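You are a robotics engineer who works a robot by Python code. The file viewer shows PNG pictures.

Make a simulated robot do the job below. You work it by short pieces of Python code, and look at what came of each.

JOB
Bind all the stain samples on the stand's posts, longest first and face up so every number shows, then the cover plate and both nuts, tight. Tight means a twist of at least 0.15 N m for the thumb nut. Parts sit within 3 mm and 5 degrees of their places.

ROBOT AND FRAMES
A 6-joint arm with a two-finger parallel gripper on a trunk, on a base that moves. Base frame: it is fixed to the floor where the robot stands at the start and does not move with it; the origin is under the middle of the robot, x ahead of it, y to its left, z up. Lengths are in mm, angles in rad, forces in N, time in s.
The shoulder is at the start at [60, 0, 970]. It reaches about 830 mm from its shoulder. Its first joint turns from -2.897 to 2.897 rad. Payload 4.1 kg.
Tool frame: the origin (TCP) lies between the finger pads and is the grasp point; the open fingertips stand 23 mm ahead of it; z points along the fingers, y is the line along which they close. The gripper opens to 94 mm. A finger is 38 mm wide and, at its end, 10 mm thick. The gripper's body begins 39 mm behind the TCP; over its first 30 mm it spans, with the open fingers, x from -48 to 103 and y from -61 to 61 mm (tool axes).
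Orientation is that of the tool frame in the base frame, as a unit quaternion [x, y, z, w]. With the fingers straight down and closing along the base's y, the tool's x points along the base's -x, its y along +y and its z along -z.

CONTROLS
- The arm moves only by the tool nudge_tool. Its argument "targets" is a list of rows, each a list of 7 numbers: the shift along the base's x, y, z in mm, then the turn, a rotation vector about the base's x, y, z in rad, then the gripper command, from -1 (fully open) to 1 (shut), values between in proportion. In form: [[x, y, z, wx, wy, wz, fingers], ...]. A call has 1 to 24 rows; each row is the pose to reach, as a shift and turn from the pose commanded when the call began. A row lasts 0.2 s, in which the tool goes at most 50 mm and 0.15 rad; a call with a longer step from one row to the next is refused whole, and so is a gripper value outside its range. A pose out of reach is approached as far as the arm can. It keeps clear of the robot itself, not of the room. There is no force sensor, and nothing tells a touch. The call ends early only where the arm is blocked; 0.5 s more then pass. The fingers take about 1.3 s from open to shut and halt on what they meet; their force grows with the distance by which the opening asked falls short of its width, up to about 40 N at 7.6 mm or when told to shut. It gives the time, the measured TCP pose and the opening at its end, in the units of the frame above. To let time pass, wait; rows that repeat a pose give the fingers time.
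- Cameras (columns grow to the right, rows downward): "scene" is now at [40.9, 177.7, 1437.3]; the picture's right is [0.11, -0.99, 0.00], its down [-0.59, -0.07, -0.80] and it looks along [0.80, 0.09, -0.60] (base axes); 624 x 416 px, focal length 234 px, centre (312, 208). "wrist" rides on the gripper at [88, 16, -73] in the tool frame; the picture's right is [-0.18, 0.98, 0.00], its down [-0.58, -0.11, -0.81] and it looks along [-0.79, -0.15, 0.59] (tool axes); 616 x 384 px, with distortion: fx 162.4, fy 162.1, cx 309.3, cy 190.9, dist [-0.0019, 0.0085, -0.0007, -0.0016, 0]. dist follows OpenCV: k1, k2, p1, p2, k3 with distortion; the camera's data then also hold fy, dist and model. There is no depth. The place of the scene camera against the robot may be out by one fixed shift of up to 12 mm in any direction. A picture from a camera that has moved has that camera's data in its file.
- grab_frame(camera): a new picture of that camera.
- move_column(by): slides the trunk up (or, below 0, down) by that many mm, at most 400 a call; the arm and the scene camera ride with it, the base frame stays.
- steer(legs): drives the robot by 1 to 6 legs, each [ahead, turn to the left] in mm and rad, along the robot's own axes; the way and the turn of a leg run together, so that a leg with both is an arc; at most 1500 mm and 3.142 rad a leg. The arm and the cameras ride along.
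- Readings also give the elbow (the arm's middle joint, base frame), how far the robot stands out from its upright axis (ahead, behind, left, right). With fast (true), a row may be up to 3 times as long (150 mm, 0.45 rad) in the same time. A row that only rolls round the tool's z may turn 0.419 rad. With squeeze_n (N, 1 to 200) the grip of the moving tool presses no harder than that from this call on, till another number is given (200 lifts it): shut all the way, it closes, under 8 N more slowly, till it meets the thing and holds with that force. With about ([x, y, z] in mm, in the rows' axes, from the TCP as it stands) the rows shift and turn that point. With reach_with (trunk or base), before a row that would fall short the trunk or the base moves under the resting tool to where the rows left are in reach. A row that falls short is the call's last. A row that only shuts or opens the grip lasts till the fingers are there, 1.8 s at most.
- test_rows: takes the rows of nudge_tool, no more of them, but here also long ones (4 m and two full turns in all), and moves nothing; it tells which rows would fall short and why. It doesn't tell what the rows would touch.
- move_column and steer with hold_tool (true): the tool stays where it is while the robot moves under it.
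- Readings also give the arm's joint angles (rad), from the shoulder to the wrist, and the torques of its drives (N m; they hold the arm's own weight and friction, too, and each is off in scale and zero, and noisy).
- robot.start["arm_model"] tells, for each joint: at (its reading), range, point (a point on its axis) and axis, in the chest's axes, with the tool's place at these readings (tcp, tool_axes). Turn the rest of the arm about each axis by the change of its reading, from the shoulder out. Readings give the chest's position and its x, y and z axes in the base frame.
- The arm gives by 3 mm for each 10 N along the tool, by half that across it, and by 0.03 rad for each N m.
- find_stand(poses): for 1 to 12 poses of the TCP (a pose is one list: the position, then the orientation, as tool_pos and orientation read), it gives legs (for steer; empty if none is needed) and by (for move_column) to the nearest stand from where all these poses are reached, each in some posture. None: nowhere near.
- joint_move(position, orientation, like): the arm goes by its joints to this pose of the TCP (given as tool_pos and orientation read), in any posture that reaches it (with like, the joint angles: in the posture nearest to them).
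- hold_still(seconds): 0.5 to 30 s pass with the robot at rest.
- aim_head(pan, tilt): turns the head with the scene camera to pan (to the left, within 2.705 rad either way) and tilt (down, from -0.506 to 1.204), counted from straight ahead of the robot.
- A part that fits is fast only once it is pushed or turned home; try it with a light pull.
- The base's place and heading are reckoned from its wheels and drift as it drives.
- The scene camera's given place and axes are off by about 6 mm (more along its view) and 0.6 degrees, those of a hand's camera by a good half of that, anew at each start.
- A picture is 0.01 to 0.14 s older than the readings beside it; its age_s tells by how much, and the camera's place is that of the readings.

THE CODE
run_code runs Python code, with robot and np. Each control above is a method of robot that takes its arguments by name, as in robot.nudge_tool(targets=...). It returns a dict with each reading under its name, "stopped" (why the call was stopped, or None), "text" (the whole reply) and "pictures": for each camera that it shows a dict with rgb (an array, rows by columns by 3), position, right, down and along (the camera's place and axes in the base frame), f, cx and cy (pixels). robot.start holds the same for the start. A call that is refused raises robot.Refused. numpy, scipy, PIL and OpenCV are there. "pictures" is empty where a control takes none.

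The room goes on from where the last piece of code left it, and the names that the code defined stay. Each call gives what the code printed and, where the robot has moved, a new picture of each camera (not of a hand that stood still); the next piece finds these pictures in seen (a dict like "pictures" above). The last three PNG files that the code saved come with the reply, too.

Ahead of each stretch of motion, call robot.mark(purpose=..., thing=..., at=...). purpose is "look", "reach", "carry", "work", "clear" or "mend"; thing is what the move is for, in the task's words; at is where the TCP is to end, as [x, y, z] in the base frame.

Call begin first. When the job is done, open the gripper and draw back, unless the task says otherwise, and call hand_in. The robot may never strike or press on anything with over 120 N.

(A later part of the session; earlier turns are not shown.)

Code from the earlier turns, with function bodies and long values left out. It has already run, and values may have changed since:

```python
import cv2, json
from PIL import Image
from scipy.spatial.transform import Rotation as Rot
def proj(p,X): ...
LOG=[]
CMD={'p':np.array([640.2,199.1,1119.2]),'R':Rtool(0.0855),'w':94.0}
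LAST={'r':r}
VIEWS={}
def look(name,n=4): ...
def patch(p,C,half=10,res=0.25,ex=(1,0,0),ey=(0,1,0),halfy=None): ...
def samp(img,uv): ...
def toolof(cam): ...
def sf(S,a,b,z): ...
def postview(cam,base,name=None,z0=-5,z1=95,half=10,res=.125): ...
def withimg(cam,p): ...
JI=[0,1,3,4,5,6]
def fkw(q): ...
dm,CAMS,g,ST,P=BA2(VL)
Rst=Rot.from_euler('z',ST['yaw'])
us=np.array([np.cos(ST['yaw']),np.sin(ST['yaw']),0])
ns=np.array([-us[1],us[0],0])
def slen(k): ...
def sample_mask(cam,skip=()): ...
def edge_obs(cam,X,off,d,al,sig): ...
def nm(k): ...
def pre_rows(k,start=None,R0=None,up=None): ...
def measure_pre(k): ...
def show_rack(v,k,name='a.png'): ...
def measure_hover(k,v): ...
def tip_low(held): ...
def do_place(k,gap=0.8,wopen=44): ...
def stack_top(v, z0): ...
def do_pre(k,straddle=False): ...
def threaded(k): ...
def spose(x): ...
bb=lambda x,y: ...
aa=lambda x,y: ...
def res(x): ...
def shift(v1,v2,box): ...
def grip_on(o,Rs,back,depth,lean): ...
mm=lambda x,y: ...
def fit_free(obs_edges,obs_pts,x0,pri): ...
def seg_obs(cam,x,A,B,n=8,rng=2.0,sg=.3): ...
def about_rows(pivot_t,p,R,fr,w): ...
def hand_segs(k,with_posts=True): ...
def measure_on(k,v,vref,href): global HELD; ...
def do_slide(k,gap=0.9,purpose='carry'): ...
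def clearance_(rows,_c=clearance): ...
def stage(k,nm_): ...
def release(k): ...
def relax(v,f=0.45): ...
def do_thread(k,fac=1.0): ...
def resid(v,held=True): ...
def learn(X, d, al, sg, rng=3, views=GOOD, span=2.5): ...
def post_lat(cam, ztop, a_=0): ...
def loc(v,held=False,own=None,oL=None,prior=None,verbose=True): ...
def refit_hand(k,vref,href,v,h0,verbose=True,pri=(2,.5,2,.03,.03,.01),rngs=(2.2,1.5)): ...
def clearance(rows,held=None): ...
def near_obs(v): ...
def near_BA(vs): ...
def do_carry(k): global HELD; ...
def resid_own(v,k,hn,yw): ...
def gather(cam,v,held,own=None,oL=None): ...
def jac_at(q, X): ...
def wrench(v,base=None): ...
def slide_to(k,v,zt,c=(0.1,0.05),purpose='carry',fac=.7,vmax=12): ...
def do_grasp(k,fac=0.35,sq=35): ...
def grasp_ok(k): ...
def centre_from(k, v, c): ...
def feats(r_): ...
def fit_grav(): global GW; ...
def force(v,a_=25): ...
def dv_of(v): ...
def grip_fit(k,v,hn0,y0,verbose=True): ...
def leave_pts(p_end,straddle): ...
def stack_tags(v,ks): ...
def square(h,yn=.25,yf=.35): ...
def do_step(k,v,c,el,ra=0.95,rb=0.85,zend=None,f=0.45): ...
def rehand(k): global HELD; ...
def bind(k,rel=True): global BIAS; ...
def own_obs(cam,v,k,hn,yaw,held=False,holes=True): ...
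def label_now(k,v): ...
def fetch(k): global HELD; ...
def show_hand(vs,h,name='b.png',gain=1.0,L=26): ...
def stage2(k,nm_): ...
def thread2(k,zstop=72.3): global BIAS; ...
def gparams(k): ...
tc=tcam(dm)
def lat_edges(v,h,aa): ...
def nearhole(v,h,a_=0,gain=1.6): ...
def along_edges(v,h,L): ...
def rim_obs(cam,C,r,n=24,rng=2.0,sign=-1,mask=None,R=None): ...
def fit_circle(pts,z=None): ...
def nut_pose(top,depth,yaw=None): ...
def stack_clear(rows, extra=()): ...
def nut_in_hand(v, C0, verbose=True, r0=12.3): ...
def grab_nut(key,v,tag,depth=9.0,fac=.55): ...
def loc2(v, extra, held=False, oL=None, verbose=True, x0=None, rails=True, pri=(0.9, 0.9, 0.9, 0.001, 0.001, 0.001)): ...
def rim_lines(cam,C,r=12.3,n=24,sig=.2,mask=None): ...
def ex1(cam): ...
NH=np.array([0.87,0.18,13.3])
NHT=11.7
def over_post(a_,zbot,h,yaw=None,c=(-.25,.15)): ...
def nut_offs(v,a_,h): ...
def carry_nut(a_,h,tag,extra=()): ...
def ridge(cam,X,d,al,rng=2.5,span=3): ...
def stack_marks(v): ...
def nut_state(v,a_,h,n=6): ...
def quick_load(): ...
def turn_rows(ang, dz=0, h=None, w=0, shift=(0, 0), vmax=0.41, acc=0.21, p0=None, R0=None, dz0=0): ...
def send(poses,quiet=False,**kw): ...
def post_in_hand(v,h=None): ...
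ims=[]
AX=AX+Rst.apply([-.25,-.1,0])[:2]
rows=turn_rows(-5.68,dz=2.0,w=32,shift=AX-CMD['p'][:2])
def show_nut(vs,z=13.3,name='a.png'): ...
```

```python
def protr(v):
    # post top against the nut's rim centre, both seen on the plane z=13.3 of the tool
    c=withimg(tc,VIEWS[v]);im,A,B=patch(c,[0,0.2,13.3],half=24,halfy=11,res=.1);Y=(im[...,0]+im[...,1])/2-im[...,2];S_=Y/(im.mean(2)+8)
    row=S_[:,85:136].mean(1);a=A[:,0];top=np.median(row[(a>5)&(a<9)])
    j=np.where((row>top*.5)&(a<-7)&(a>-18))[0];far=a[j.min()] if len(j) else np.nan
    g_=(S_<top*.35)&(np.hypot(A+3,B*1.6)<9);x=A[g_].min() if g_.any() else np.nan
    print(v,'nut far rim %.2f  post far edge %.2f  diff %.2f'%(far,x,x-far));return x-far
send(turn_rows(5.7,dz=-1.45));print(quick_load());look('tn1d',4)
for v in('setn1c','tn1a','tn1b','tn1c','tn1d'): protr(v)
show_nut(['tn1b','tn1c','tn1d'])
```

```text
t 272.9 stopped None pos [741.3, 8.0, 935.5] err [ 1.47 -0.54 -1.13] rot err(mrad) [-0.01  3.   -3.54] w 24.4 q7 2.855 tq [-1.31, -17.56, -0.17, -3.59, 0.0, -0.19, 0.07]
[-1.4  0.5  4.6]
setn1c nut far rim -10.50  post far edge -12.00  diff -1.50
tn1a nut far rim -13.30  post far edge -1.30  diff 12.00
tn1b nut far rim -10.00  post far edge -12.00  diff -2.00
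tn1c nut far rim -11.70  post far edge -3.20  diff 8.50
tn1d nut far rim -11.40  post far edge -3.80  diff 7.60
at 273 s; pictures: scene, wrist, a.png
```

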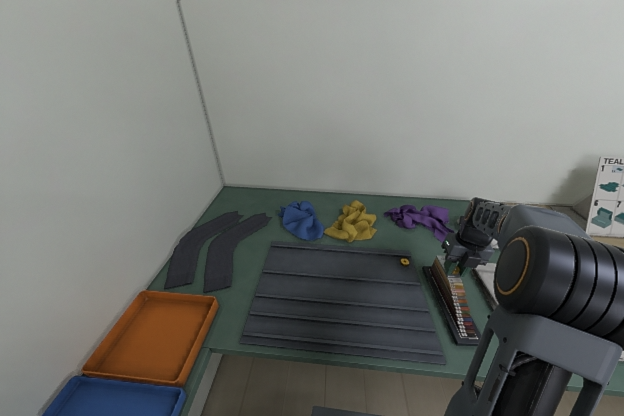

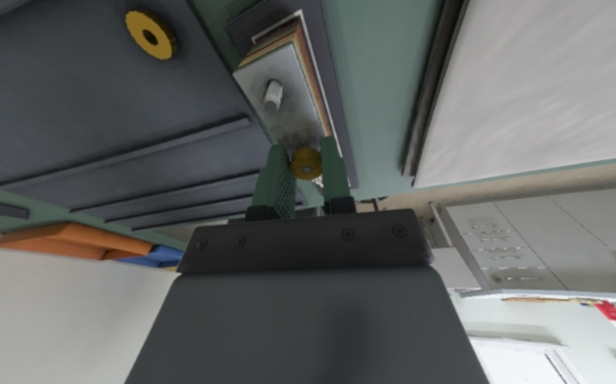

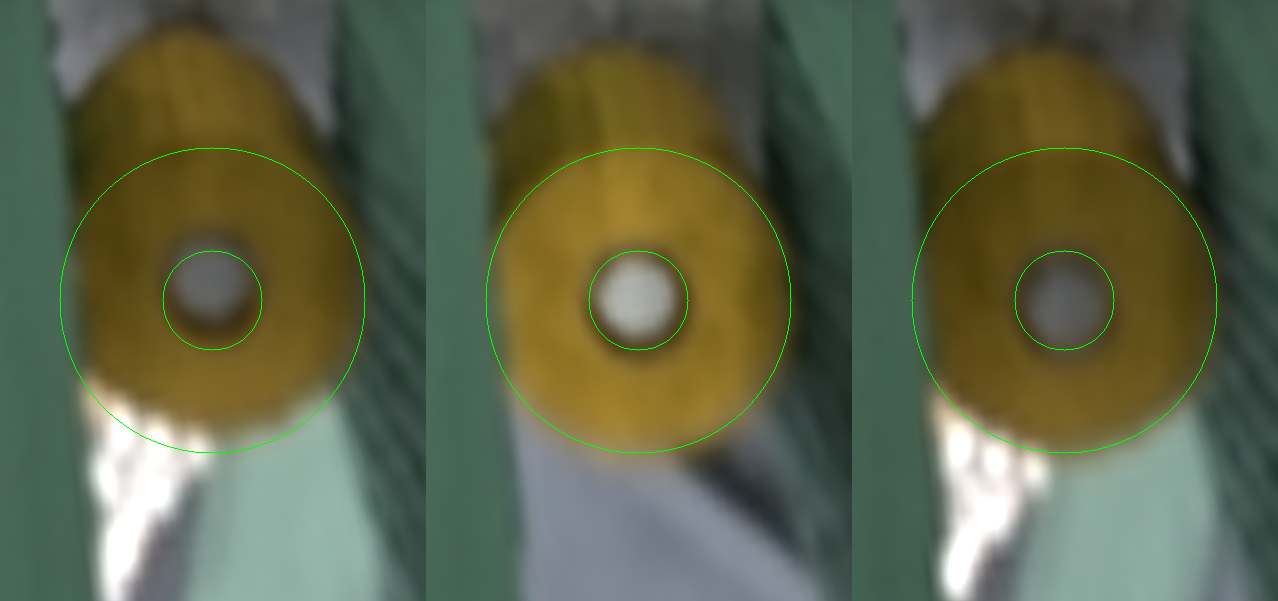

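```python
def yellow(p):
    f=p['f32'];L_=(f/255)**2.2;return (L_[...,0]+L_[...,1])/2-L_[...,2]*1.0
def nut_meas(v,show=False):
    c=withimg(tc,VIEWS[v]);Y=yellow(VIEWS[v]);cy=dict(c);cy['f32']=np.dstack([Y]*3).astype(np.float32)
    ss=np.arange(-22,28,.05);o=c['position']
    # profile along the line from the camera's foot through the tool axis
    d=np.array([o[0],o[1]-.2,0]);d/=np.linalg.norm(d);nn=np.array([-d[1],d[0],0]);X=np.array([0,.2,13.3])+ss[None,:,None]*d+np.array([-1.2,-.6,0,.6,1.2])[:,None,None]*nn
    uv=proj(c,X.reshape(-1,3)).reshape(5,-1,2);py=samp(cy['f32'],uv).mean(0)[:,0];pb=samp((VIEWS[v]['f32']/255)**2.2,uv).mean(0)
    return ss,py,pb
W_,H_=1000,220;can=np.zeros((H_*5,W_,3),np.uint8)
for i,v in enumerate(('setn1c','tn1a','tn1b','tn1c','tn1d')):
    ss,py,pb=nut_meas(v);m=abs(ss)<10;sc_=1/max(pb[m].max(),1e-3)
    for arr,col in((py,(255,255,0)),(pb[:,2],(80,80,255)),(pb[:,0],(255,80,80))):
        cv2.polylines(can,[np.stack([np.arange(len(ss)),i*H_+200-np.clip(arr*sc_,-.1,1.05)*180],1).astype(np.int32)],False,col,1)
    cv2.putText(can,v,(5,i*H_+15),0,.5,(255,255,255),1)
for s in range(-20,28,2): cv2.line(can,(int((s+22)*20),0),(int((s+22)*20),H_*5),(60,60,60),1);cv2.putText(can,str(s),(int((s+22)*20),H_*5-4),0,.4,(255,255,255),1)
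Image.fromarray(can).save('a.png')
for v in('tn1b','tn1c','tn1d'):
    loc2(v,lambda c:([],[]),oL=.3,pri=(.9,.9,.9,.002,.002,.01));print('TCP in stand',Rst.inv().apply(toolof(CAMS[v])[0]-sf(ST,0,0,0)))
```

```text
tn1b dv [ 0.05  1.09  0.62  4.3  -5.34 12.06] sd [0.32 0.49 0.18 1.72 1.56 1.18] rms 1.25 ['nutf'] 51 0
tn1b vision-cmd [ 0.08 -1.32  1.59] [ 0.81 -2.24  9.09] reading-cmd [-0.07 -0.64  1.62]
TCP in stand [ -1.79  -0.37 101.64]
tn1c dv [ 1.4   1.98 -0.09 -2.22 -1.29  2.13] sd [0.55 0.47 0.38 2.15 1.94 1.6 ] rms 2.60 ['nutf'] 39 0
tn1c vision-cmd [ 1.52  0.23 -0.38] [-1.43  0.74  6.98] reading-cmd [ 0.87 -1.34 -0.88]
TCP in stand [  0.51   0.48 101.67]
tn1d dv [-0.32  1.63  0.26  4.29 -3.75  2.41] sd [0.34 0.62 0.19 2.11 1.67 1.31] rms 1.29 ['nutf'] 48 0
tn1d vision-cmd [ 0.93 -1.21 -0.21] [ 5.78 -1.79  1.42] reading-cmd [ 1.47 -0.54 -1.13]
TCP in stand [ -0.33  -0.82 100.39]
at 273 s; pictures: a.png
```

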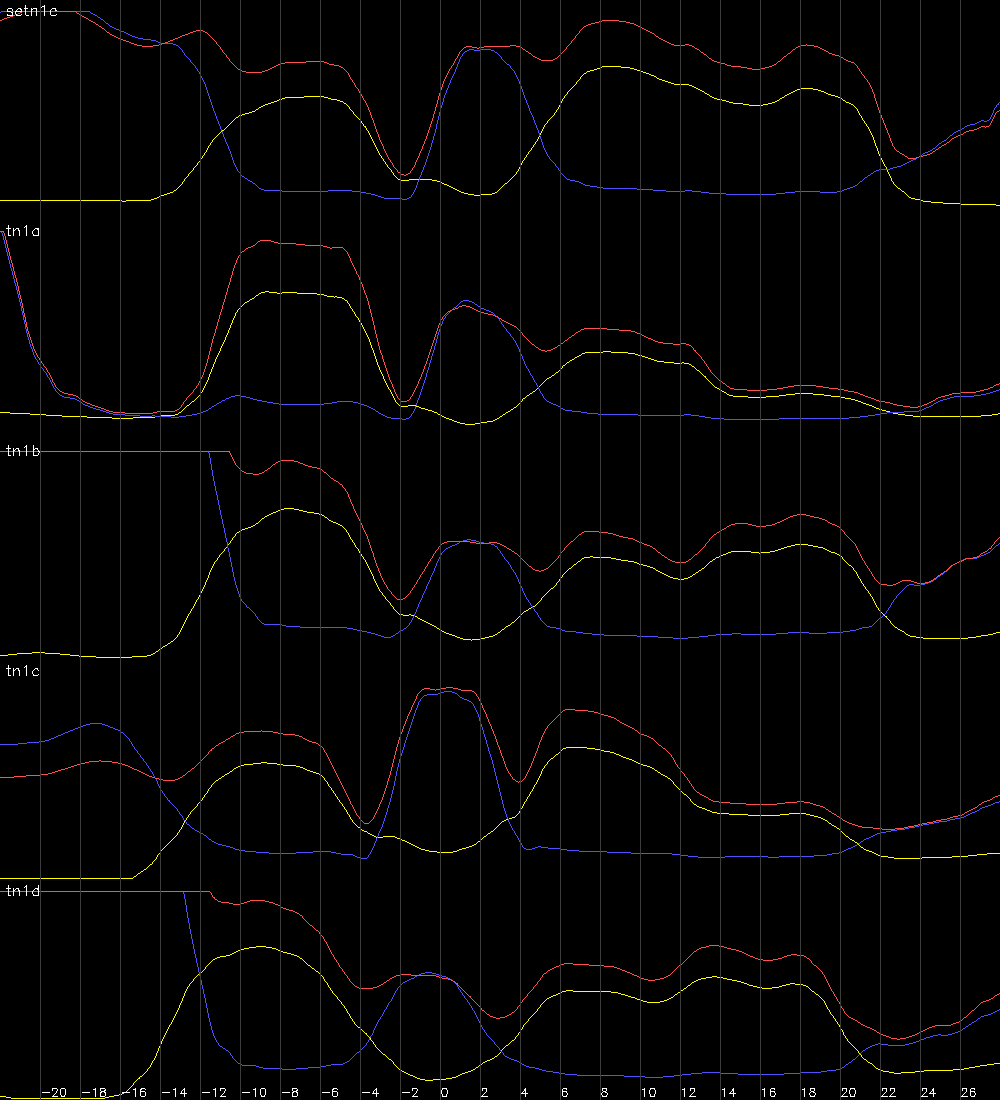

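```python
p0=CMD['p'].copy()
send([(p0+[0,0,1.6],CMD['R'],0),(p0+[0,0,3.0],CMD['R'],0)]);print(quick_load());look('tn1e',4)
loc2('tn1e',lambda c:([],[]),oL=.3,pri=(.9,.9,.9,.002,.002,.01));print('TCP in stand',Rst.inv().apply(toolof(CAMS['tn1e'])[0]-sf(ST,0,0,0)))
def nut_marks(v):
    ss,py,pb=nut_meas(v)
    def cross(arr,lo,hi,sg):
        d=sg*(arr[24:]-arr[:-24]);s=ss[12:-12];d=d*((s>lo)&(s<hi));j=np.argmax(d);w=np.clip(d-d[j]*.5,0,None)*(abs(s-s[j])<2.5);return (w*s).sum()/w.sum()
    far=cross(py,-18,-8,1);nb=cross(py,17,26,-1)
    m=(ss>far+3)&(ss<far+19);b=pb[:,2];w=np.clip(b-(b[m].max()+b[m].min())/2,0,None)*m;post=(w*ss).sum()/w.sum()
    print(v,'far rim %.2f near bottom %.2f post %.2f | post-far %.2f post-nb %.2f'%(far,nb,post,post-far,post-nb));return far,nb,post
for v in('setn1c','tn1a','tn1b','tn1c','tn1d','tn1e'): nut_marks(v)
```

```text
t 273.5 stopped None pos [741.3, 8.1, 935.5] err [ 1.47 -0.44 -4.13] rot err(mrad) [-2.01  4.99  0.45] w 24.4 q7 2.855 tq [-3.0, -20.4, -0.21, -5.95, 0.52, -0.1, 0.1]
[-1.8 -2.5 -2.6]
tn1e dv [-0.02  0.36  0.03  3.11 -3.92 -3.05] sd [0.32 0.52 0.19 1.78 1.58 1.22] rms 1.32 ['nutf'] 48 0
tn1e vision-cmd [ 0.9  -1.06 -3.15] [ 5.03 -0.54 -1.77] reading-cmd [ 1.47 -0.44 -4.13]
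TCP in stand [ -0.33  -0.67 100.45]
setn1c far rim -11.89 near bottom 21.86 post 2.21 | post-far 14.10 post-nb -19.66
tn1a far rim -11.05 near bottom 21.52 post 1.69 | post-far 12.74 post-nb -19.83
tn1b far rim -11.93 near bottom 21.40 post 1.65 | post-far 13.57 post-nb -19.75
tn1c far rim -12.85 near bottom 20.29 post 0.27 | post-far 13.12 post-nb -20.02
tn1d far rim -13.51 near bottom 19.93 post -0.56 | post-far 12.95 post-nb -20.50
tn1e far rim -13.48 near bottom 19.88 post -0.61 | post-far 12.87 post-nb -20.49
at 274 s; pictures: scene, wrist
```

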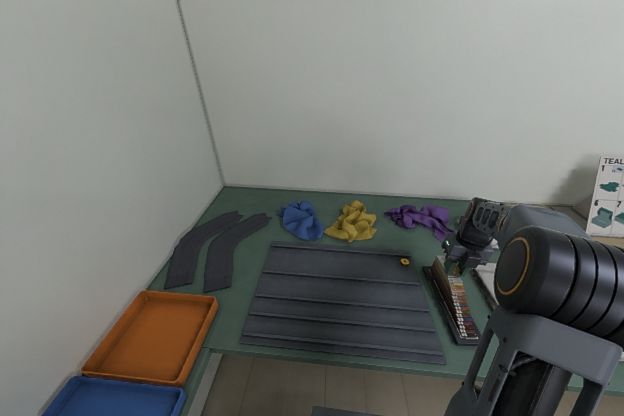

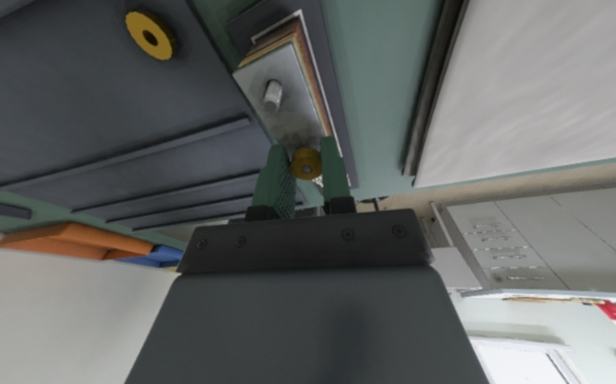

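```python
def tcp_z(): return CMD['p'][2]-ST['z']
def wind_back(dz=0,shift=(0,0),sq=12,q_to=-2.85):
    q=LAST['r']['joint angles'][6];rows=turn_rows(q_to-q,dz=dz,w=32,shift=shift)
    send([(CMD['p'],CMD['R'],32)]+rows+[(rows[-1][0],rows[-1][1],0)],squeeze_n=sq,quiet=True)
def stroke(tag,ang=None,pitch=1.25,extra=0.0,quiet=False):
    q=LAST['r']['joint angles'][6];ang=2.85-q if ang is None else ang
    send(turn_rows(ang,dz=-pitch*ang/2/np.pi-extra),quiet=True);F=quick_load();look(tag,4);r=LAST['r']
    loc2(tag,lambda c:([],[]),oL=.3,pri=(.9,.9,.9,.002,.002,.01),verbose=False);T=Rst.inv().apply(toolof(CAMS[tag])[0]-sf(ST,0,0,0))
    print('t',r['clock'],'q7',r['joint angles'][6],'w',r['gripper_width'],'t7',r['joint torques'][6],'load',F,'TCP',T,'cmd z %.2f'%tcp_z());return nut_marks(tag),F,T
wind_back(dz=-1.9,shift=Rst.apply([-.2,-.1,0])[:2]);print(quick_load())
stroke('tn1f');
```

```text
[-2.2 -0.2  1.4]
t 282.1 q7 2.852 w 23.9 t7 0.05 load [-2.4 -0.2  1.6] TCP [ -1.05  -0.66 100.37] cmd z 100.56
tn1f far rim -11.32 near bottom 21.59 post 1.39 | post-far 12.70 post-nb -20.20
at 282 s; pictures: scene, wrist
```

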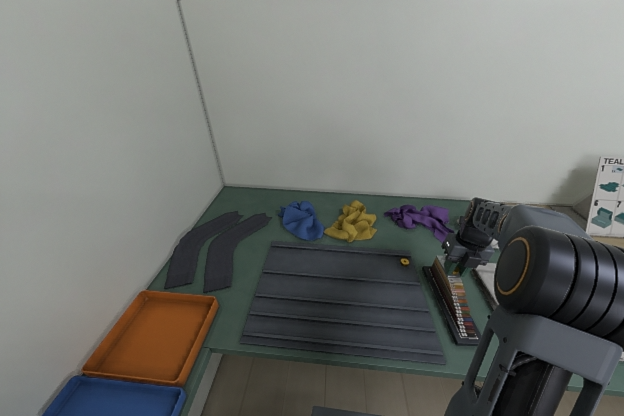

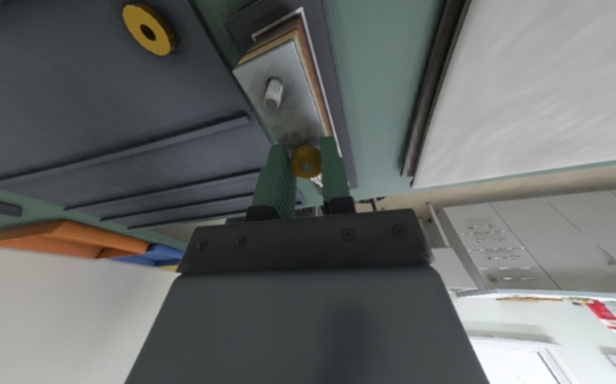

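```python
show_nut(['tn1b','tn1e','tn1f'])
ims=[]
for v in('tn1b','tn1e','tn1f'):
    im,A,B=patch(CAMS[v],sf(ST,28,0,87),half=44,halfy=20,res=.1,ex=us,ey=ns);im=np.clip(im*1.6,0,255).astype(np.uint8).copy()
    for a_ in(0,50): cv2.circle(im,(200,int((a_+16)*10)),32,(255,0,0),1)
    cv2.circle(im,(200,160),123,(0,255,0),1);ims.append(im)
Image.fromarray(np.hstack(ims)).save('b.png')
```

```text
at 282 s; pictures: a.png, b.png
```

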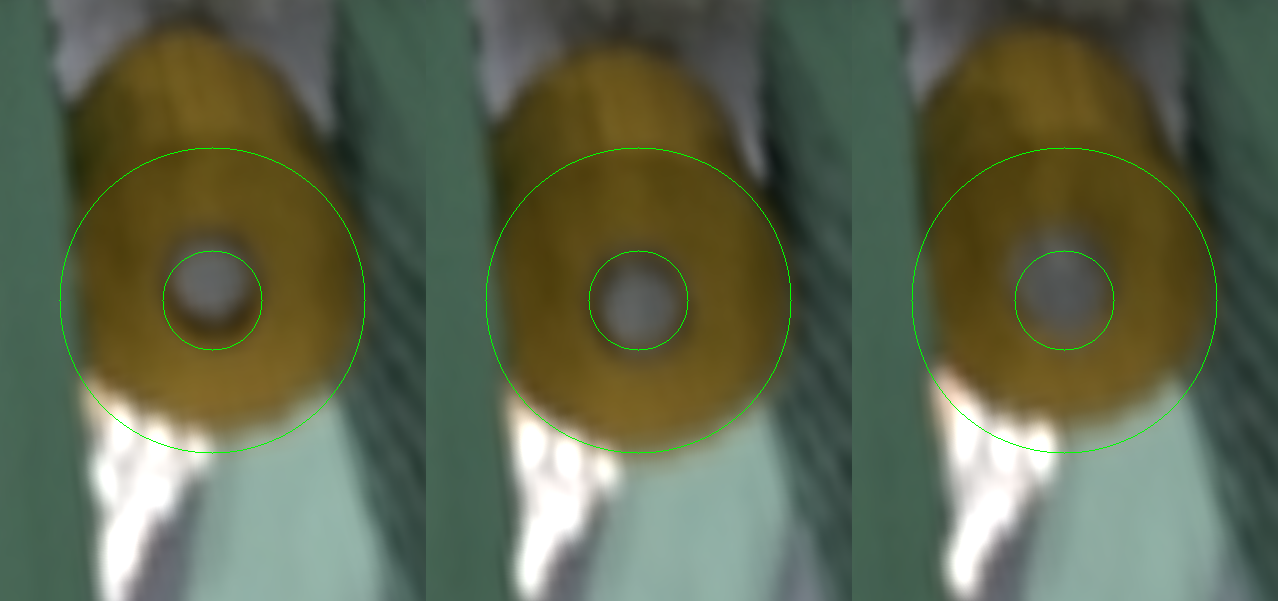

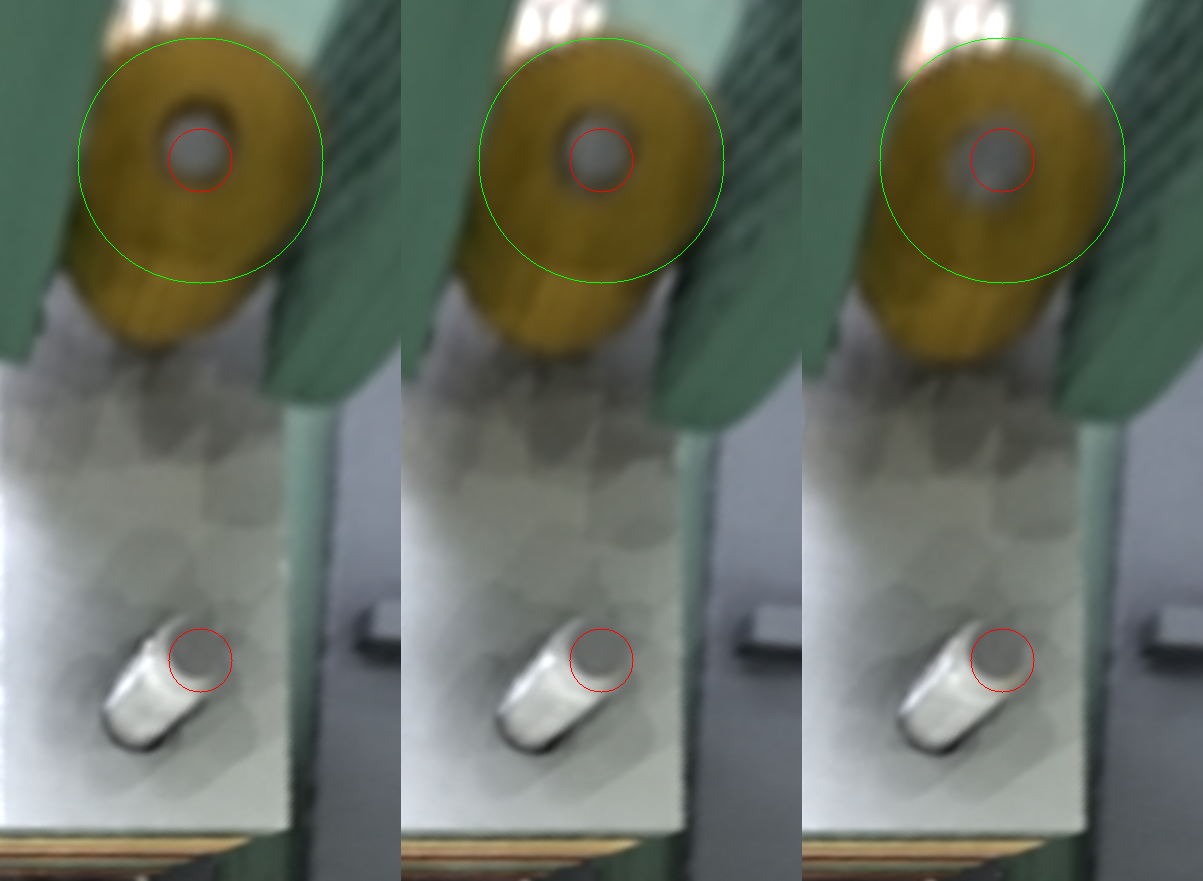

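```python
def nut_z(v,a_,z0,verbose=True):
    cam=CAMS[v];Y=yellow(VIEWS[v]);Y3=np.dstack([Y]*3).astype(np.float32);C=sf(ST,a_-.4,-.1,0);d=cam['position']-C;d[2]=0;d/=np.linalg.norm(d);nn=np.array([-d[1],d[0],0]);out=[]
    for r_,off,sg in((-12.3,NHT,-1),(12.3,0,1)):
        zs=np.arange(z0-5,z0+5,.05);X=C+r_*d+np.array([-1.5,-.7,0,.7,1.5])[:,None,None]*nn+(zs+off)[None,:,None]*np.array([0,0,1])
        pr=samp(Y3,proj(cam,X.reshape(-1,3)).reshape(5,-1,2)).mean(0)[:,0];dd=sg*(pr[24:]-pr[:-24]);s=zs[12:-12];j=np.argmax(dd);w=np.clip(dd-dd[j]*.5,0,None)*(abs(s-s[j])<2.5);out.append((w*s).sum()/w.sum())
    if verbose: print(v,'nut bottom height from top rim %.2f, from bottom rim %.2f'%tuple(out))
    return np.mean(out)
for v,z0 in(('setn1c',77),('tn1b',76.5),('tn1d',75.5),('tn1e',75.5),('tn1f',74.5)): zb=nut_z(v,0,z0)
def cycle(tag,a_,zb,**kw):
    # aim to hold the nut with its top 13.6 behind... i.e. the tips 2.3 above its underside
    dz=np.clip((zb+NHT+13.6+.3)-tcp_z(),-2,2)
    wind_back(dz=dz,**kw);q=LAST['r']['joint angles'][6];ang=2.85-q
    send(turn_rows(ang,dz=-1.25*ang/2/np.pi),quiet=True);F=quick_load();look(tag,4);r=LAST['r']
    loc2(tag,lambda c:([],[]),oL=.3,pri=(.9,.9,.9,.002,.002,.01),verbose=False);T=Rst.inv().apply(toolof(CAMS[tag])[0]-sf(ST,0,0,0))
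    print('t',r['clock'],r['stopped'],'q7',r['joint angles'][6],'w',r['gripper_width'],'t7',r['joint torques'][6],'load',F,'TCP',T,'cmd z %.2f'%tcp_z());return nut_z(tag,a_,zb-1.13),F
sh=Rst.apply([-.25,0,0])[:2]
for i in range(3):
    zb,F=cycle('tn1g%d'%i,0,zb,shift=sh);sh=Rst.apply(np.r_[np.clip(F[:2]*.07,-.25,.25),0])[:2]
    if abs(LAST['r']['joint torques'][6]-.04)>.13 or np.abs(F).max()>7: break
```

```text
setn1c nut bottom height from top rim 77.68, from bottom rim 78.12
tn1b nut bottom height from top rim 77.25, from bottom rim 78.35
tn1d nut bottom height from top rim 75.98, from bottom rim 77.29
tn1e nut bottom height from top rim 76.12, from bottom rim 77.45
tn1f nut bottom height from top rim 74.97, from bottom rim 75.92
t 290.8 None q7 2.861 w 23.8 t7 0.1 load [0.2 0.5 1.1] TCP [ 0.09 -0.48 99.9 ] cmd z 99.91
tn1g0 nut bottom height from top rim 73.87, from bottom rim 75.49
t 299.4 None q7 2.848 w 23.9 t7 0.09 load [-0.   0.2  1.3] TCP [-0.34 -0.59 99.22] cmd z 99.15
tn1g1 nut bottom height from top rim 72.87, from bottom rim 74.14
t 308.0 None q7 2.852 w 24.0 t7 0.04 load [ 1.  -2.3  1.1] TCP [-0.43 -0.67 97.8 ] cmd z 97.97
tn1g2 nut bottom height from top rim 73.16, from bottom rim 74.23
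at 308 s; pictures: scene, wrist
```

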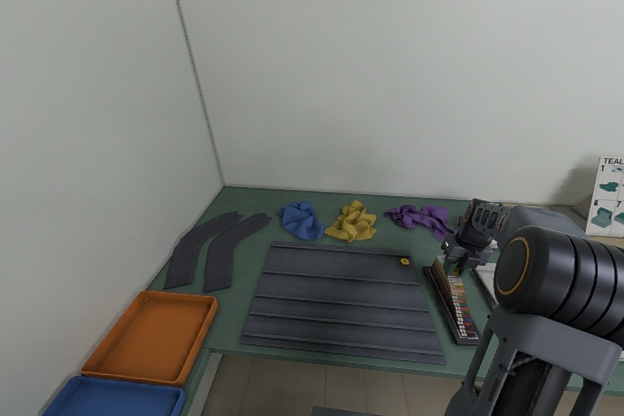

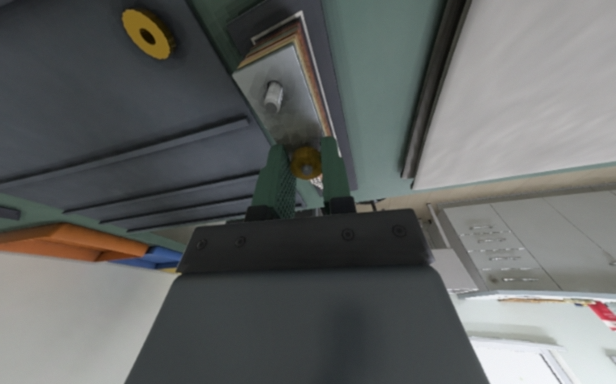

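```python
def show_world(vs,name='b.png',a0=28):
    ims=[]
    for v in vs:
        im,A,B=patch(CAMS[v],sf(ST,a0,0,87),half=46,halfy=17,res=.1,ex=us,ey=ns);im=np.clip(im*1.6,0,255).astype(np.uint8).copy()
        for a_ in(0,50): cv2.circle(im,(170,int((a_+46-a0)*10)),32,(255,0,0),1)
        ims.append(im)
    Image.fromarray(np.hstack(ims)).save(name)
show_world(['tn1f','tn1g0','tn1g1','tn1g2']);show_nut(['tn1f','tn1g0','tn1g1','tn1g2'])
for l in LOG[-7:]: print(l['r']['clock'],l['r']['joint torques'],l['r']['gripper_width'],l['r']['tool_pos'],l['cmd'])
```

```text
282.1 [-2.1, -18.35, -0.1, -5.05, 0.13, -0.33, 0.05] 23.9 [739.1, 7.8, 936.2] [739.65   8.41 936.6 ]
287.4 [-1.12, -18.86, -0.07, -4.43, 0.07, -0.03, 0.01] 23.8 [741.5, 8.3, 935.7] [739.41   8.36 937.08]
290.8 [-1.04, -18.38, -0.57, -4.65, -0.1, 0.06, 0.1] 23.8 [740.2, 7.5, 935.2] [739.41   8.36 935.95]
296.0 [-2.16, -18.89, -0.22, -4.29, 0.51, 0.13, 0.06] 23.9 [740.2, 7.1, 934.8] [739.41   8.4  936.31]
299.4 [-0.96, -18.84, 0.01, -4.34, 0.02, 0.02, 0.09] 23.9 [740.4, 8.2, 935.4] [739.41   8.4  935.18]
304.6 [-1.1, -18.55, -0.44, -4.38, -0.04, 0.04, 0.05] 24.0 [740.2, 8.2, 935.0] [739.41   8.42 935.14]
308.0 [-2.0, -18.43, 0.17, -3.9, 0.27, 0.43, 0.04] 24.0 [741.0, 7.7, 933.8] [739.41   8.42 934.01]
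at 308 s; pictures: b.png, a.png
```

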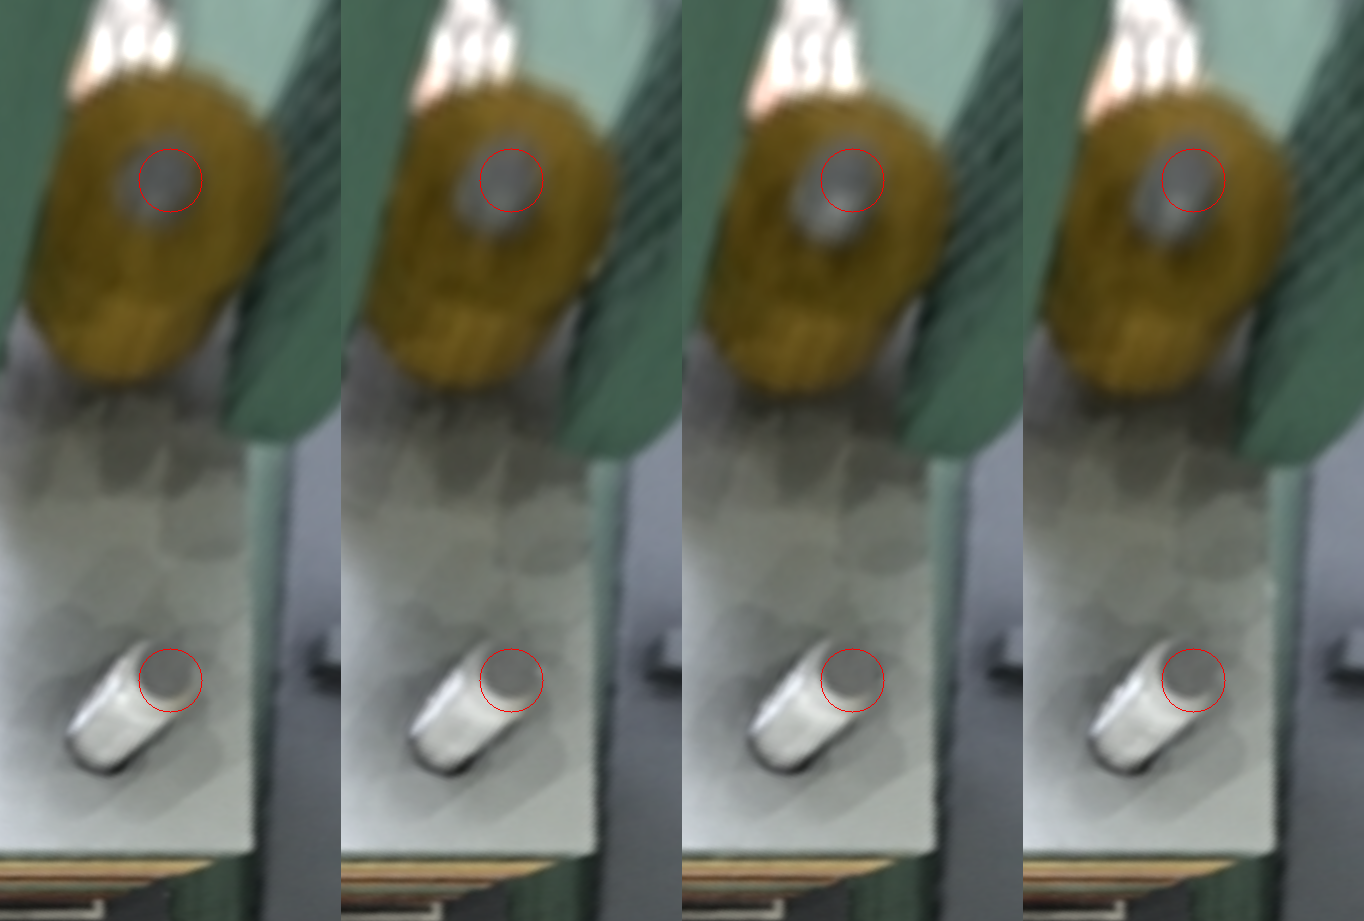

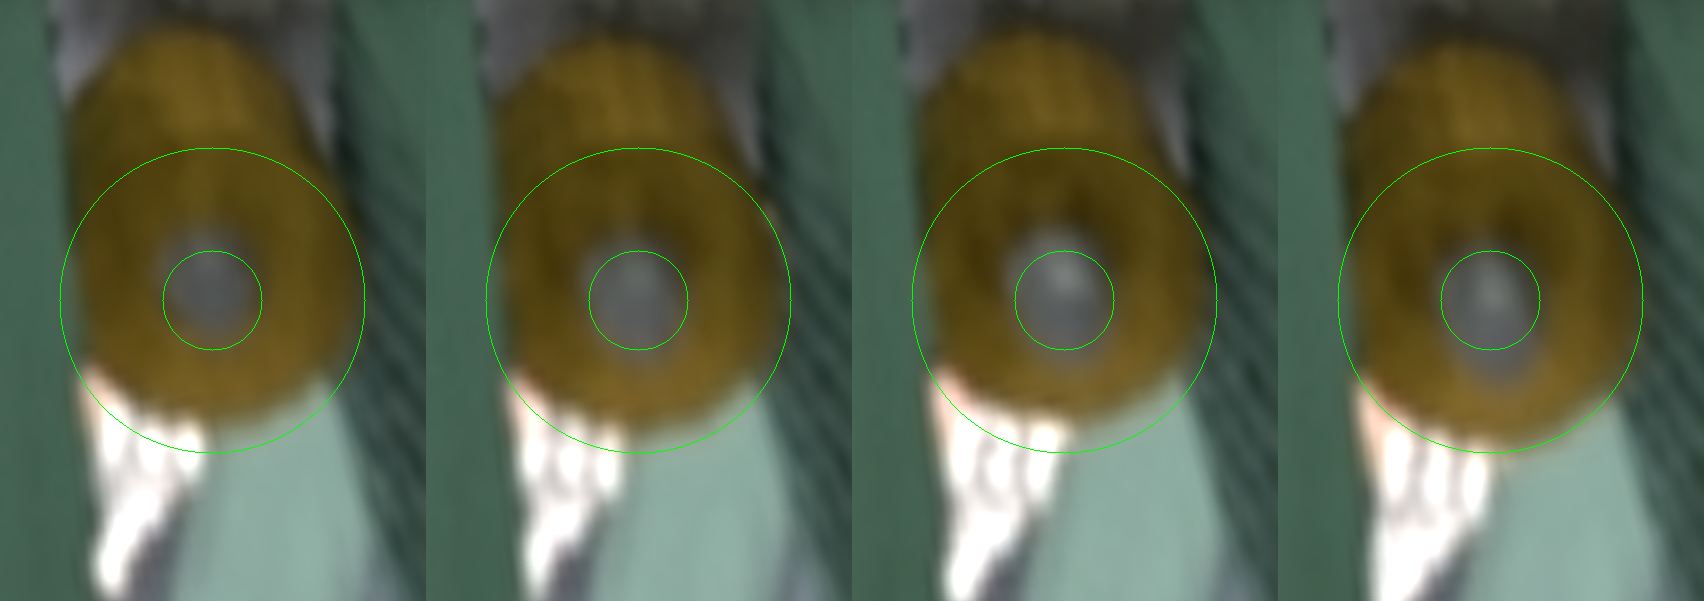

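```python
def stick(v,plot=None):
    ss,py,pb=nut_meas(v);s_=py/(pb.mean(1)+1e-3);top=np.percentile(s_[(ss>7)&(ss<16)],60)
    j0=np.argmin(py*1.0+10*((ss<-3)|(ss>3)))
    def edge(lo,hi,sg):
        d=sg*(py[24:]-py[:-24]);s=ss[12:-12];d=d*((s>lo)&(s<hi));j=np.argmax(d);w=np.clip(d-d[j]*.5,0,None)*(abs(s-s[j])<2.5);return (w*s).sum()/w.sum()
    def half(sg):
        j=j0
        while 0<j<len(ss)-1 and s_[j]<top*.5: j+=sg
        return ss[j]
    print(v,'post near base %.2f far top %.2f len %.2f | chroma %.2f %.2f len %.2f'%(edge(1,9,1),edge(-11,-1,-1),edge(1,9,1)-edge(-11,-1,-1),half(1),half(-1),half(1)-half(-1)));return half(1)-half(-1)
for v in('tn1b','tn1d','tn1e','tn1f','tn1g0','tn1g1','tn1g2'): stick(v)
```

```text
tn1b post near base 5.26 far top -3.59 len 8.85 | chroma 4.85 -1.50 len 6.35
tn1d post near base 4.13 far top -4.63 len 8.76 | chroma 3.25 -3.75 len 7.00
tn1e post near base 4.04 far top -4.64 len 8.68 | chroma 3.20 -3.80 len 7.00
tn1f post near base 5.25 far top -2.81 len 8.05 | chroma 5.45 -2.80 len 8.25
tn1g0 post near base 4.86 far top -4.51 len 9.37 | chroma 5.05 -4.55 len 9.60
tn1g1 post near base 4.65 far top -4.76 len 9.41 | chroma 5.85 -4.85 len 10.70
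tn1g2 post near base 4.15 far top -6.54 len 10.68 | chroma 4.40 -6.55 len 10.95
at 308 s; pictures: none, as the robot has not moved
```

```python
zb=73.0
for i in range(3,5):
    zb,F=cycle('tn1g%d'%i,0,zb,shift=sh);stick('tn1g%d'%i);sh=Rst.apply(np.r_[np.clip(F[:2]*.07,-.25,.25),0])[:2]
    if abs(LAST['r']['joint torques'][6]-.04)>.13 or np.abs(F).max()>7: break
show_world(['tn1g1','tn1g2','tn1g3','tn1g4'])
```

```text
t 316.9 None q7 2.847 w 24.2 t7 0.08 load [-0.   0.5 -1.4] TCP [-0.52 -0.78 97.28] cmd z 97.47
tn1g3 nut bottom height from top rim 73.13, from bottom rim 74.35
tn1g3 post near base 3.59 far top -6.86 len 10.45 | chroma 4.15 -6.90 len 11.05
t 326.3 None q7 2.848 w 24.6 t7 0.07 load [-0.5  0.7  3.3] TCP [-1.37 -0.88 98.46] cmd z 98.21
tn1g4 nut bottom height from top rim 72.73, from bottom rim 74.03
tn1g4 post near base 5.22 far top -4.73 len 9.94 | chroma 6.05 -4.80 len 10.85
at 326 s; pictures: scene, wrist, b.png
```

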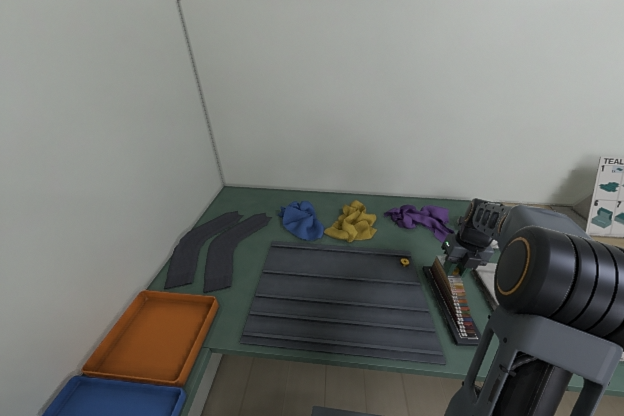

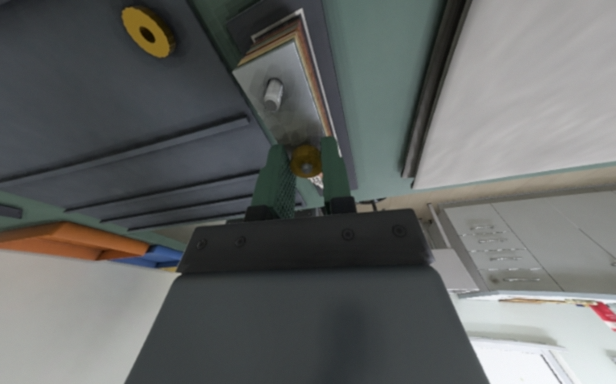

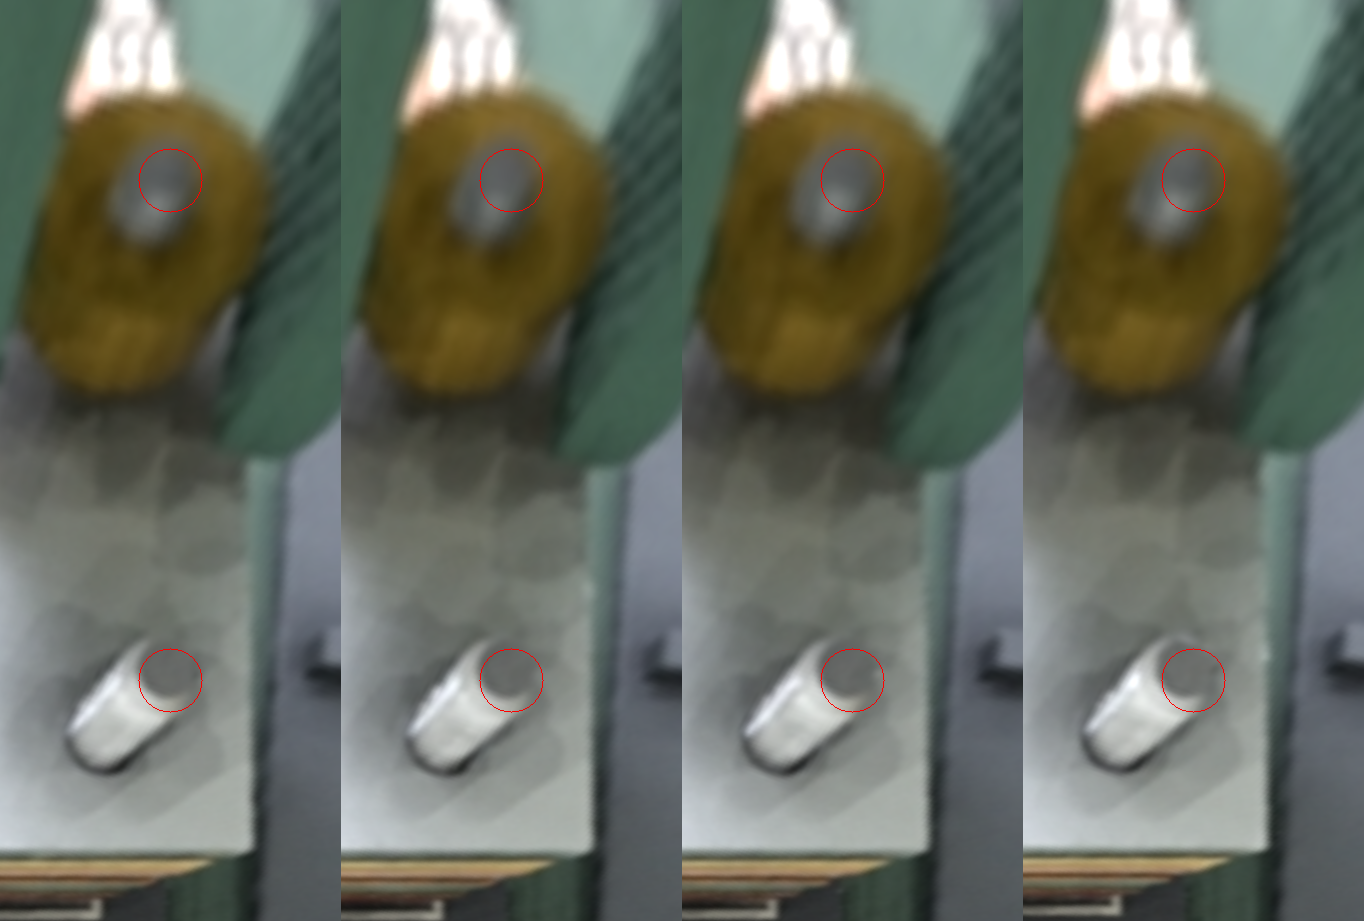

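```python
R0=CMD['R'];p0=CMD['p']+[0,0,.5]
send([(p0,R0*Rot.from_rotvec([0,0,.02]),0),(p0,R0*Rot.from_rotvec([0,0,.05]),0)],squeeze_n=25)
r=robot.hold_still(seconds=.5);print(r['joint torques'],r['joint angles'][6],r['gripper_width'])
ims=[]
for v,key in(('grip6','nutn'),('pre6','nutn'),('pre3','nutn'),('rel2','nutn'),('tn1c','nutf')):
    im=postview(CAMS[v],np.r_[P[key][:2],839.6],z0=-28,z1=12,half=17,res=.1);ims.append(np.clip(255*(im.clip(0)/160)**.8,0,255).astype(np.uint8))
Image.fromarray(np.hstack(ims)).save('a.png')
```

```text
t 327.0 stopped None pos [740.6, 8.3, 934.8] err [ 1.1  -0.    0.06] rot err(mrad) [2.04 2.96 0.46] w 23.4 q7 2.899 tq [-1.54, -19.85, 0.02, -5.61, 0.08, -0.39, 0.06]
[-1.46, -20.32, -0.23, -5.67, 0.18, -0.38, 0.08] 2.899 23.4
at 328 s; pictures: scene, wrist, a.png
```

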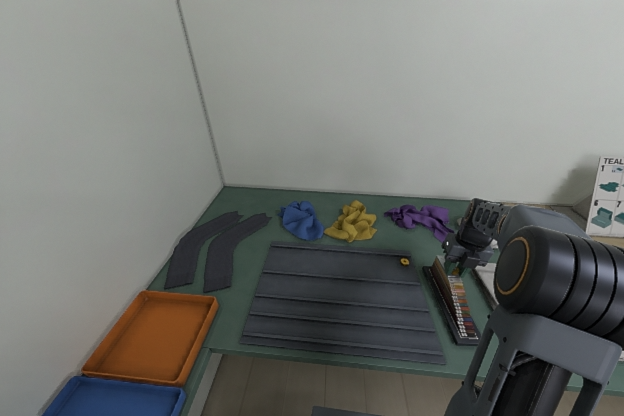

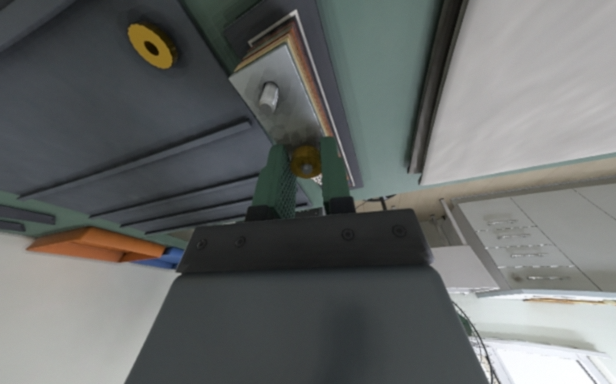

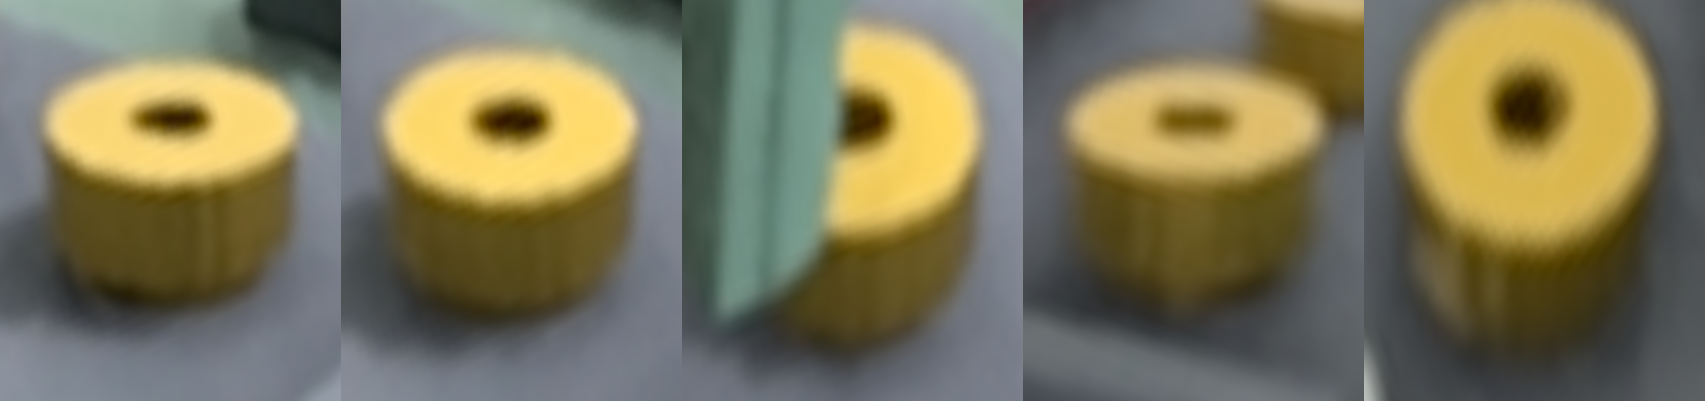

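```python
for l in LOG[-22:]:
    r=l['r'];print(r['clock'],'q7',r['joint angles'][6],'w',r['gripper_width'],'tq',r['joint torques'],'z %.1f cmd %.1f'%(r['tool_pos'][2],l['cmd'][2]),'yaw err %.1f'%(1e3*(Rot.from_quat(r['orientation'])*l['R'].inv()).as_rotvec()[2]))
print([ (n_,slen(str(n_))) for n_ in(1,2,14,15,16)]);print(LAST['r']['text'])
look('tn1h',8);loc2('tn1h',lambda c:([],[]),oL=.3,pri=(.9,.9,.9,.002,.002,.01));nut_z('tn1h',0,73);stick('tn1h')
ims=[np.clip(VIEWS[v]['f32'][125:200,270:345]*2.0,0,255).astype(np.uint8) for v in('tn1g0','tn1g1','tn1g2','tn1g3','tn1g4','tn1h')]
Image.fromarray(np.vstack([np.hstack(ims[:3]),np.hstack(ims[3:])])).resize((225*7,150*7),Image.BICUBIC).save('a.png')
```

```text
259.9 q7 -0.463 w 23.8 tq [-1.39, -19.66, 0.18, -4.6, 0.16, -0.14, 0.03] z 939.3 cmd 940.5 yaw err -3.7
260.3 q7 -0.463 w 23.8 tq [-1.34, -17.55, -0.17, -4.44, 0.07, -0.22, 0.05] z 937.7 cmd 937.3 yaw err -3.7
260.9 q7 -0.463 w 23.8 tq [-0.99, -12.57, -0.27, -2.86, -0.02, -0.13, 0.05] z 937.7 cmd 934.1 yaw err -3.7
262.6 q7 1.134 w 23.8 tq [-1.63, -16.5, -0.05, -4.37, 0.21, -0.6, 0.1] z 937.1 cmd 936.4 yaw err -1.9
264.2 q7 2.841 w 23.8 tq [-2.36, -16.09, -0.14, -3.97, 0.64, -0.29, 0.03] z 937.7 cmd 936.1 yaw err -1.5
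265.0 q7 2.843 w 31.7 tq [-1.35, -19.02, -0.32, -4.54, -0.02, -0.06, 0.02] z 935.3 cmd 936.1 yaw err -1.5
269.5 q7 -2.848 w 24.4 tq [-1.28, -19.1, -0.17, -4.49, -0.05, -0.02, 0.0] z 937.2 cmd 938.1 yaw err 3.7
272.9 q7 2.855 w 24.4 tq [-1.31, -17.56, -0.17, -3.59, 0.0, -0.19, 0.07] z 935.5 cmd 936.6 yaw err -3.5
273.5 q7 2.855 w 24.4 tq [-3.0, -20.4, -0.21, -5.95, 0.52, -0.1, 0.1] z 935.5 cmd 939.6 yaw err 0.5
278.7 q7 -2.852 w 24.4 tq [-1.47, -18.89, -0.19, -4.89, 0.24, -0.32, 0.03] z 938.0 cmd 937.7 yaw err 3.1
282.1 q7 2.852 w 23.9 tq [-2.1, -18.35, -0.1, -5.05, 0.13, -0.33, 0.05] z 936.2 cmd 936.6 yaw err -2.5
287.4 q7 -2.857 w 23.8 tq [-1.12, -18.86, -0.07, -4.43, 0.07, -0.03, 0.01] z 935.7 cmd 937.1 yaw err 3.1
290.8 q7 2.861 w 23.8 tq [-1.04, -18.38, -0.57, -4.65, -0.1, 0.06, 0.1] z 935.2 cmd 935.9 yaw err -1.5
296.0 q7 -2.854 w 23.9 tq [-2.16, -18.89, -0.22, -4.29, 0.51, 0.13, 0.06] z 934.8 cmd 936.3 yaw err -0.9
299.4 q7 2.848 w 23.9 tq [-0.96, -18.84, 0.01, -4.34, 0.02, 0.02, 0.09] z 935.4 cmd 935.2 yaw err -0.5
304.6 q7 -2.848 w 24.0 tq [-1.1, -18.55, -0.44, -4.38, -0.04, 0.04, 0.05] z 935.0 cmd 935.1 yaw err 0.7
308.0 q7 2.852 w 24.0 tq [-2.0, -18.43, 0.17, -3.9, 0.27, 0.43, 0.04] z 933.8 cmd 934.0 yaw err -0.5
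312.9 q7 -2.85 w 23.8 tq [-1.3, -19.05, -0.18, -4.64, 0.01, -0.04, 0.04] z 934.7 cmd 934.6 yaw err -3.3
316.9 q7 2.847 w 24.2 tq [-0.77, -20.09, 0.18, -5.33, 0.01, -0.07, 0.08] z 932.5 cmd 933.5 yaw err -0.5
322.9 q7 -2.852 w 23.9 tq [-1.33, -18.36, -0.05, -4.4, 0.0, -0.04, 0.07] z 936.3 cmd 935.4 yaw err 1.7
326.3 q7 2.848 w 24.6 tq [-1.12, -17.16, -0.37, -4.22, -0.1, -0.03, 0.07] z 934.1 cmd 934.2 yaw err 0.5
327.0 q7 2.899 w 23.4 tq [-1.54, -19.85, 0.02, -5.61, 0.08, -0.39, 0.06] z 934.8 cmd 934.7 yaw err 0.5
[(1, 146), (2, 138), (14, 42), (15, 34), (16, 26)]
clock: 327.0
tool_pos: [740.6, 8.3, 934.8]
orientation: [1.0, -0.021, -0.001, -0.001]
gripper_width: 23.4
joint angles: [0.368, 0.4, 0.0, 1.681, 0.002, 1.065, 2.899]
joint torques: [-1.54, -19.85, 0.02, -5.61, 0.08, -0.39, 0.06]
elbow: [441.3, 94.6, 1242.4]
joints allow a turn about the tool's z of: [0.0, -5.76]
trunk travel left (down, up): [-400.0, 190.0]
robot x, y, heading: [231.2, 131.1, 0.086]
stands out: [609.0, 255.0, 286.0, 268.0]
chest position: [233.2, 132.9, 970.3]
chest axes: [[0.9964, 0.0849, 0.0001], [-0.0849, 0.9964, 0.0001], [-0.0001, -0.0001, 1.0]]
head pan, tilt: [0.11, 0.637]
tn1h dv [-0.47  0.6  -0.25  2.55 -3.74 -4.56] sd [0.35 0.52 0.2  1.8  1.83 1.24] rms 1.34 ['nutf'] 44 0
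tn1h vision-cmd [ 1.03 -0.97 -0.09] [ 6.29  0.57 -1.05] reading-cmd [ 1.1  -0.    0.06]
tn1h nut bottom height from top rim 73.01, from bottom rim 73.97
tn1h post near base 4.86 far top -5.12 len 9.98 | chroma 5.45 -5.40 len 10.85
at 328 s; pictures: a.png
```

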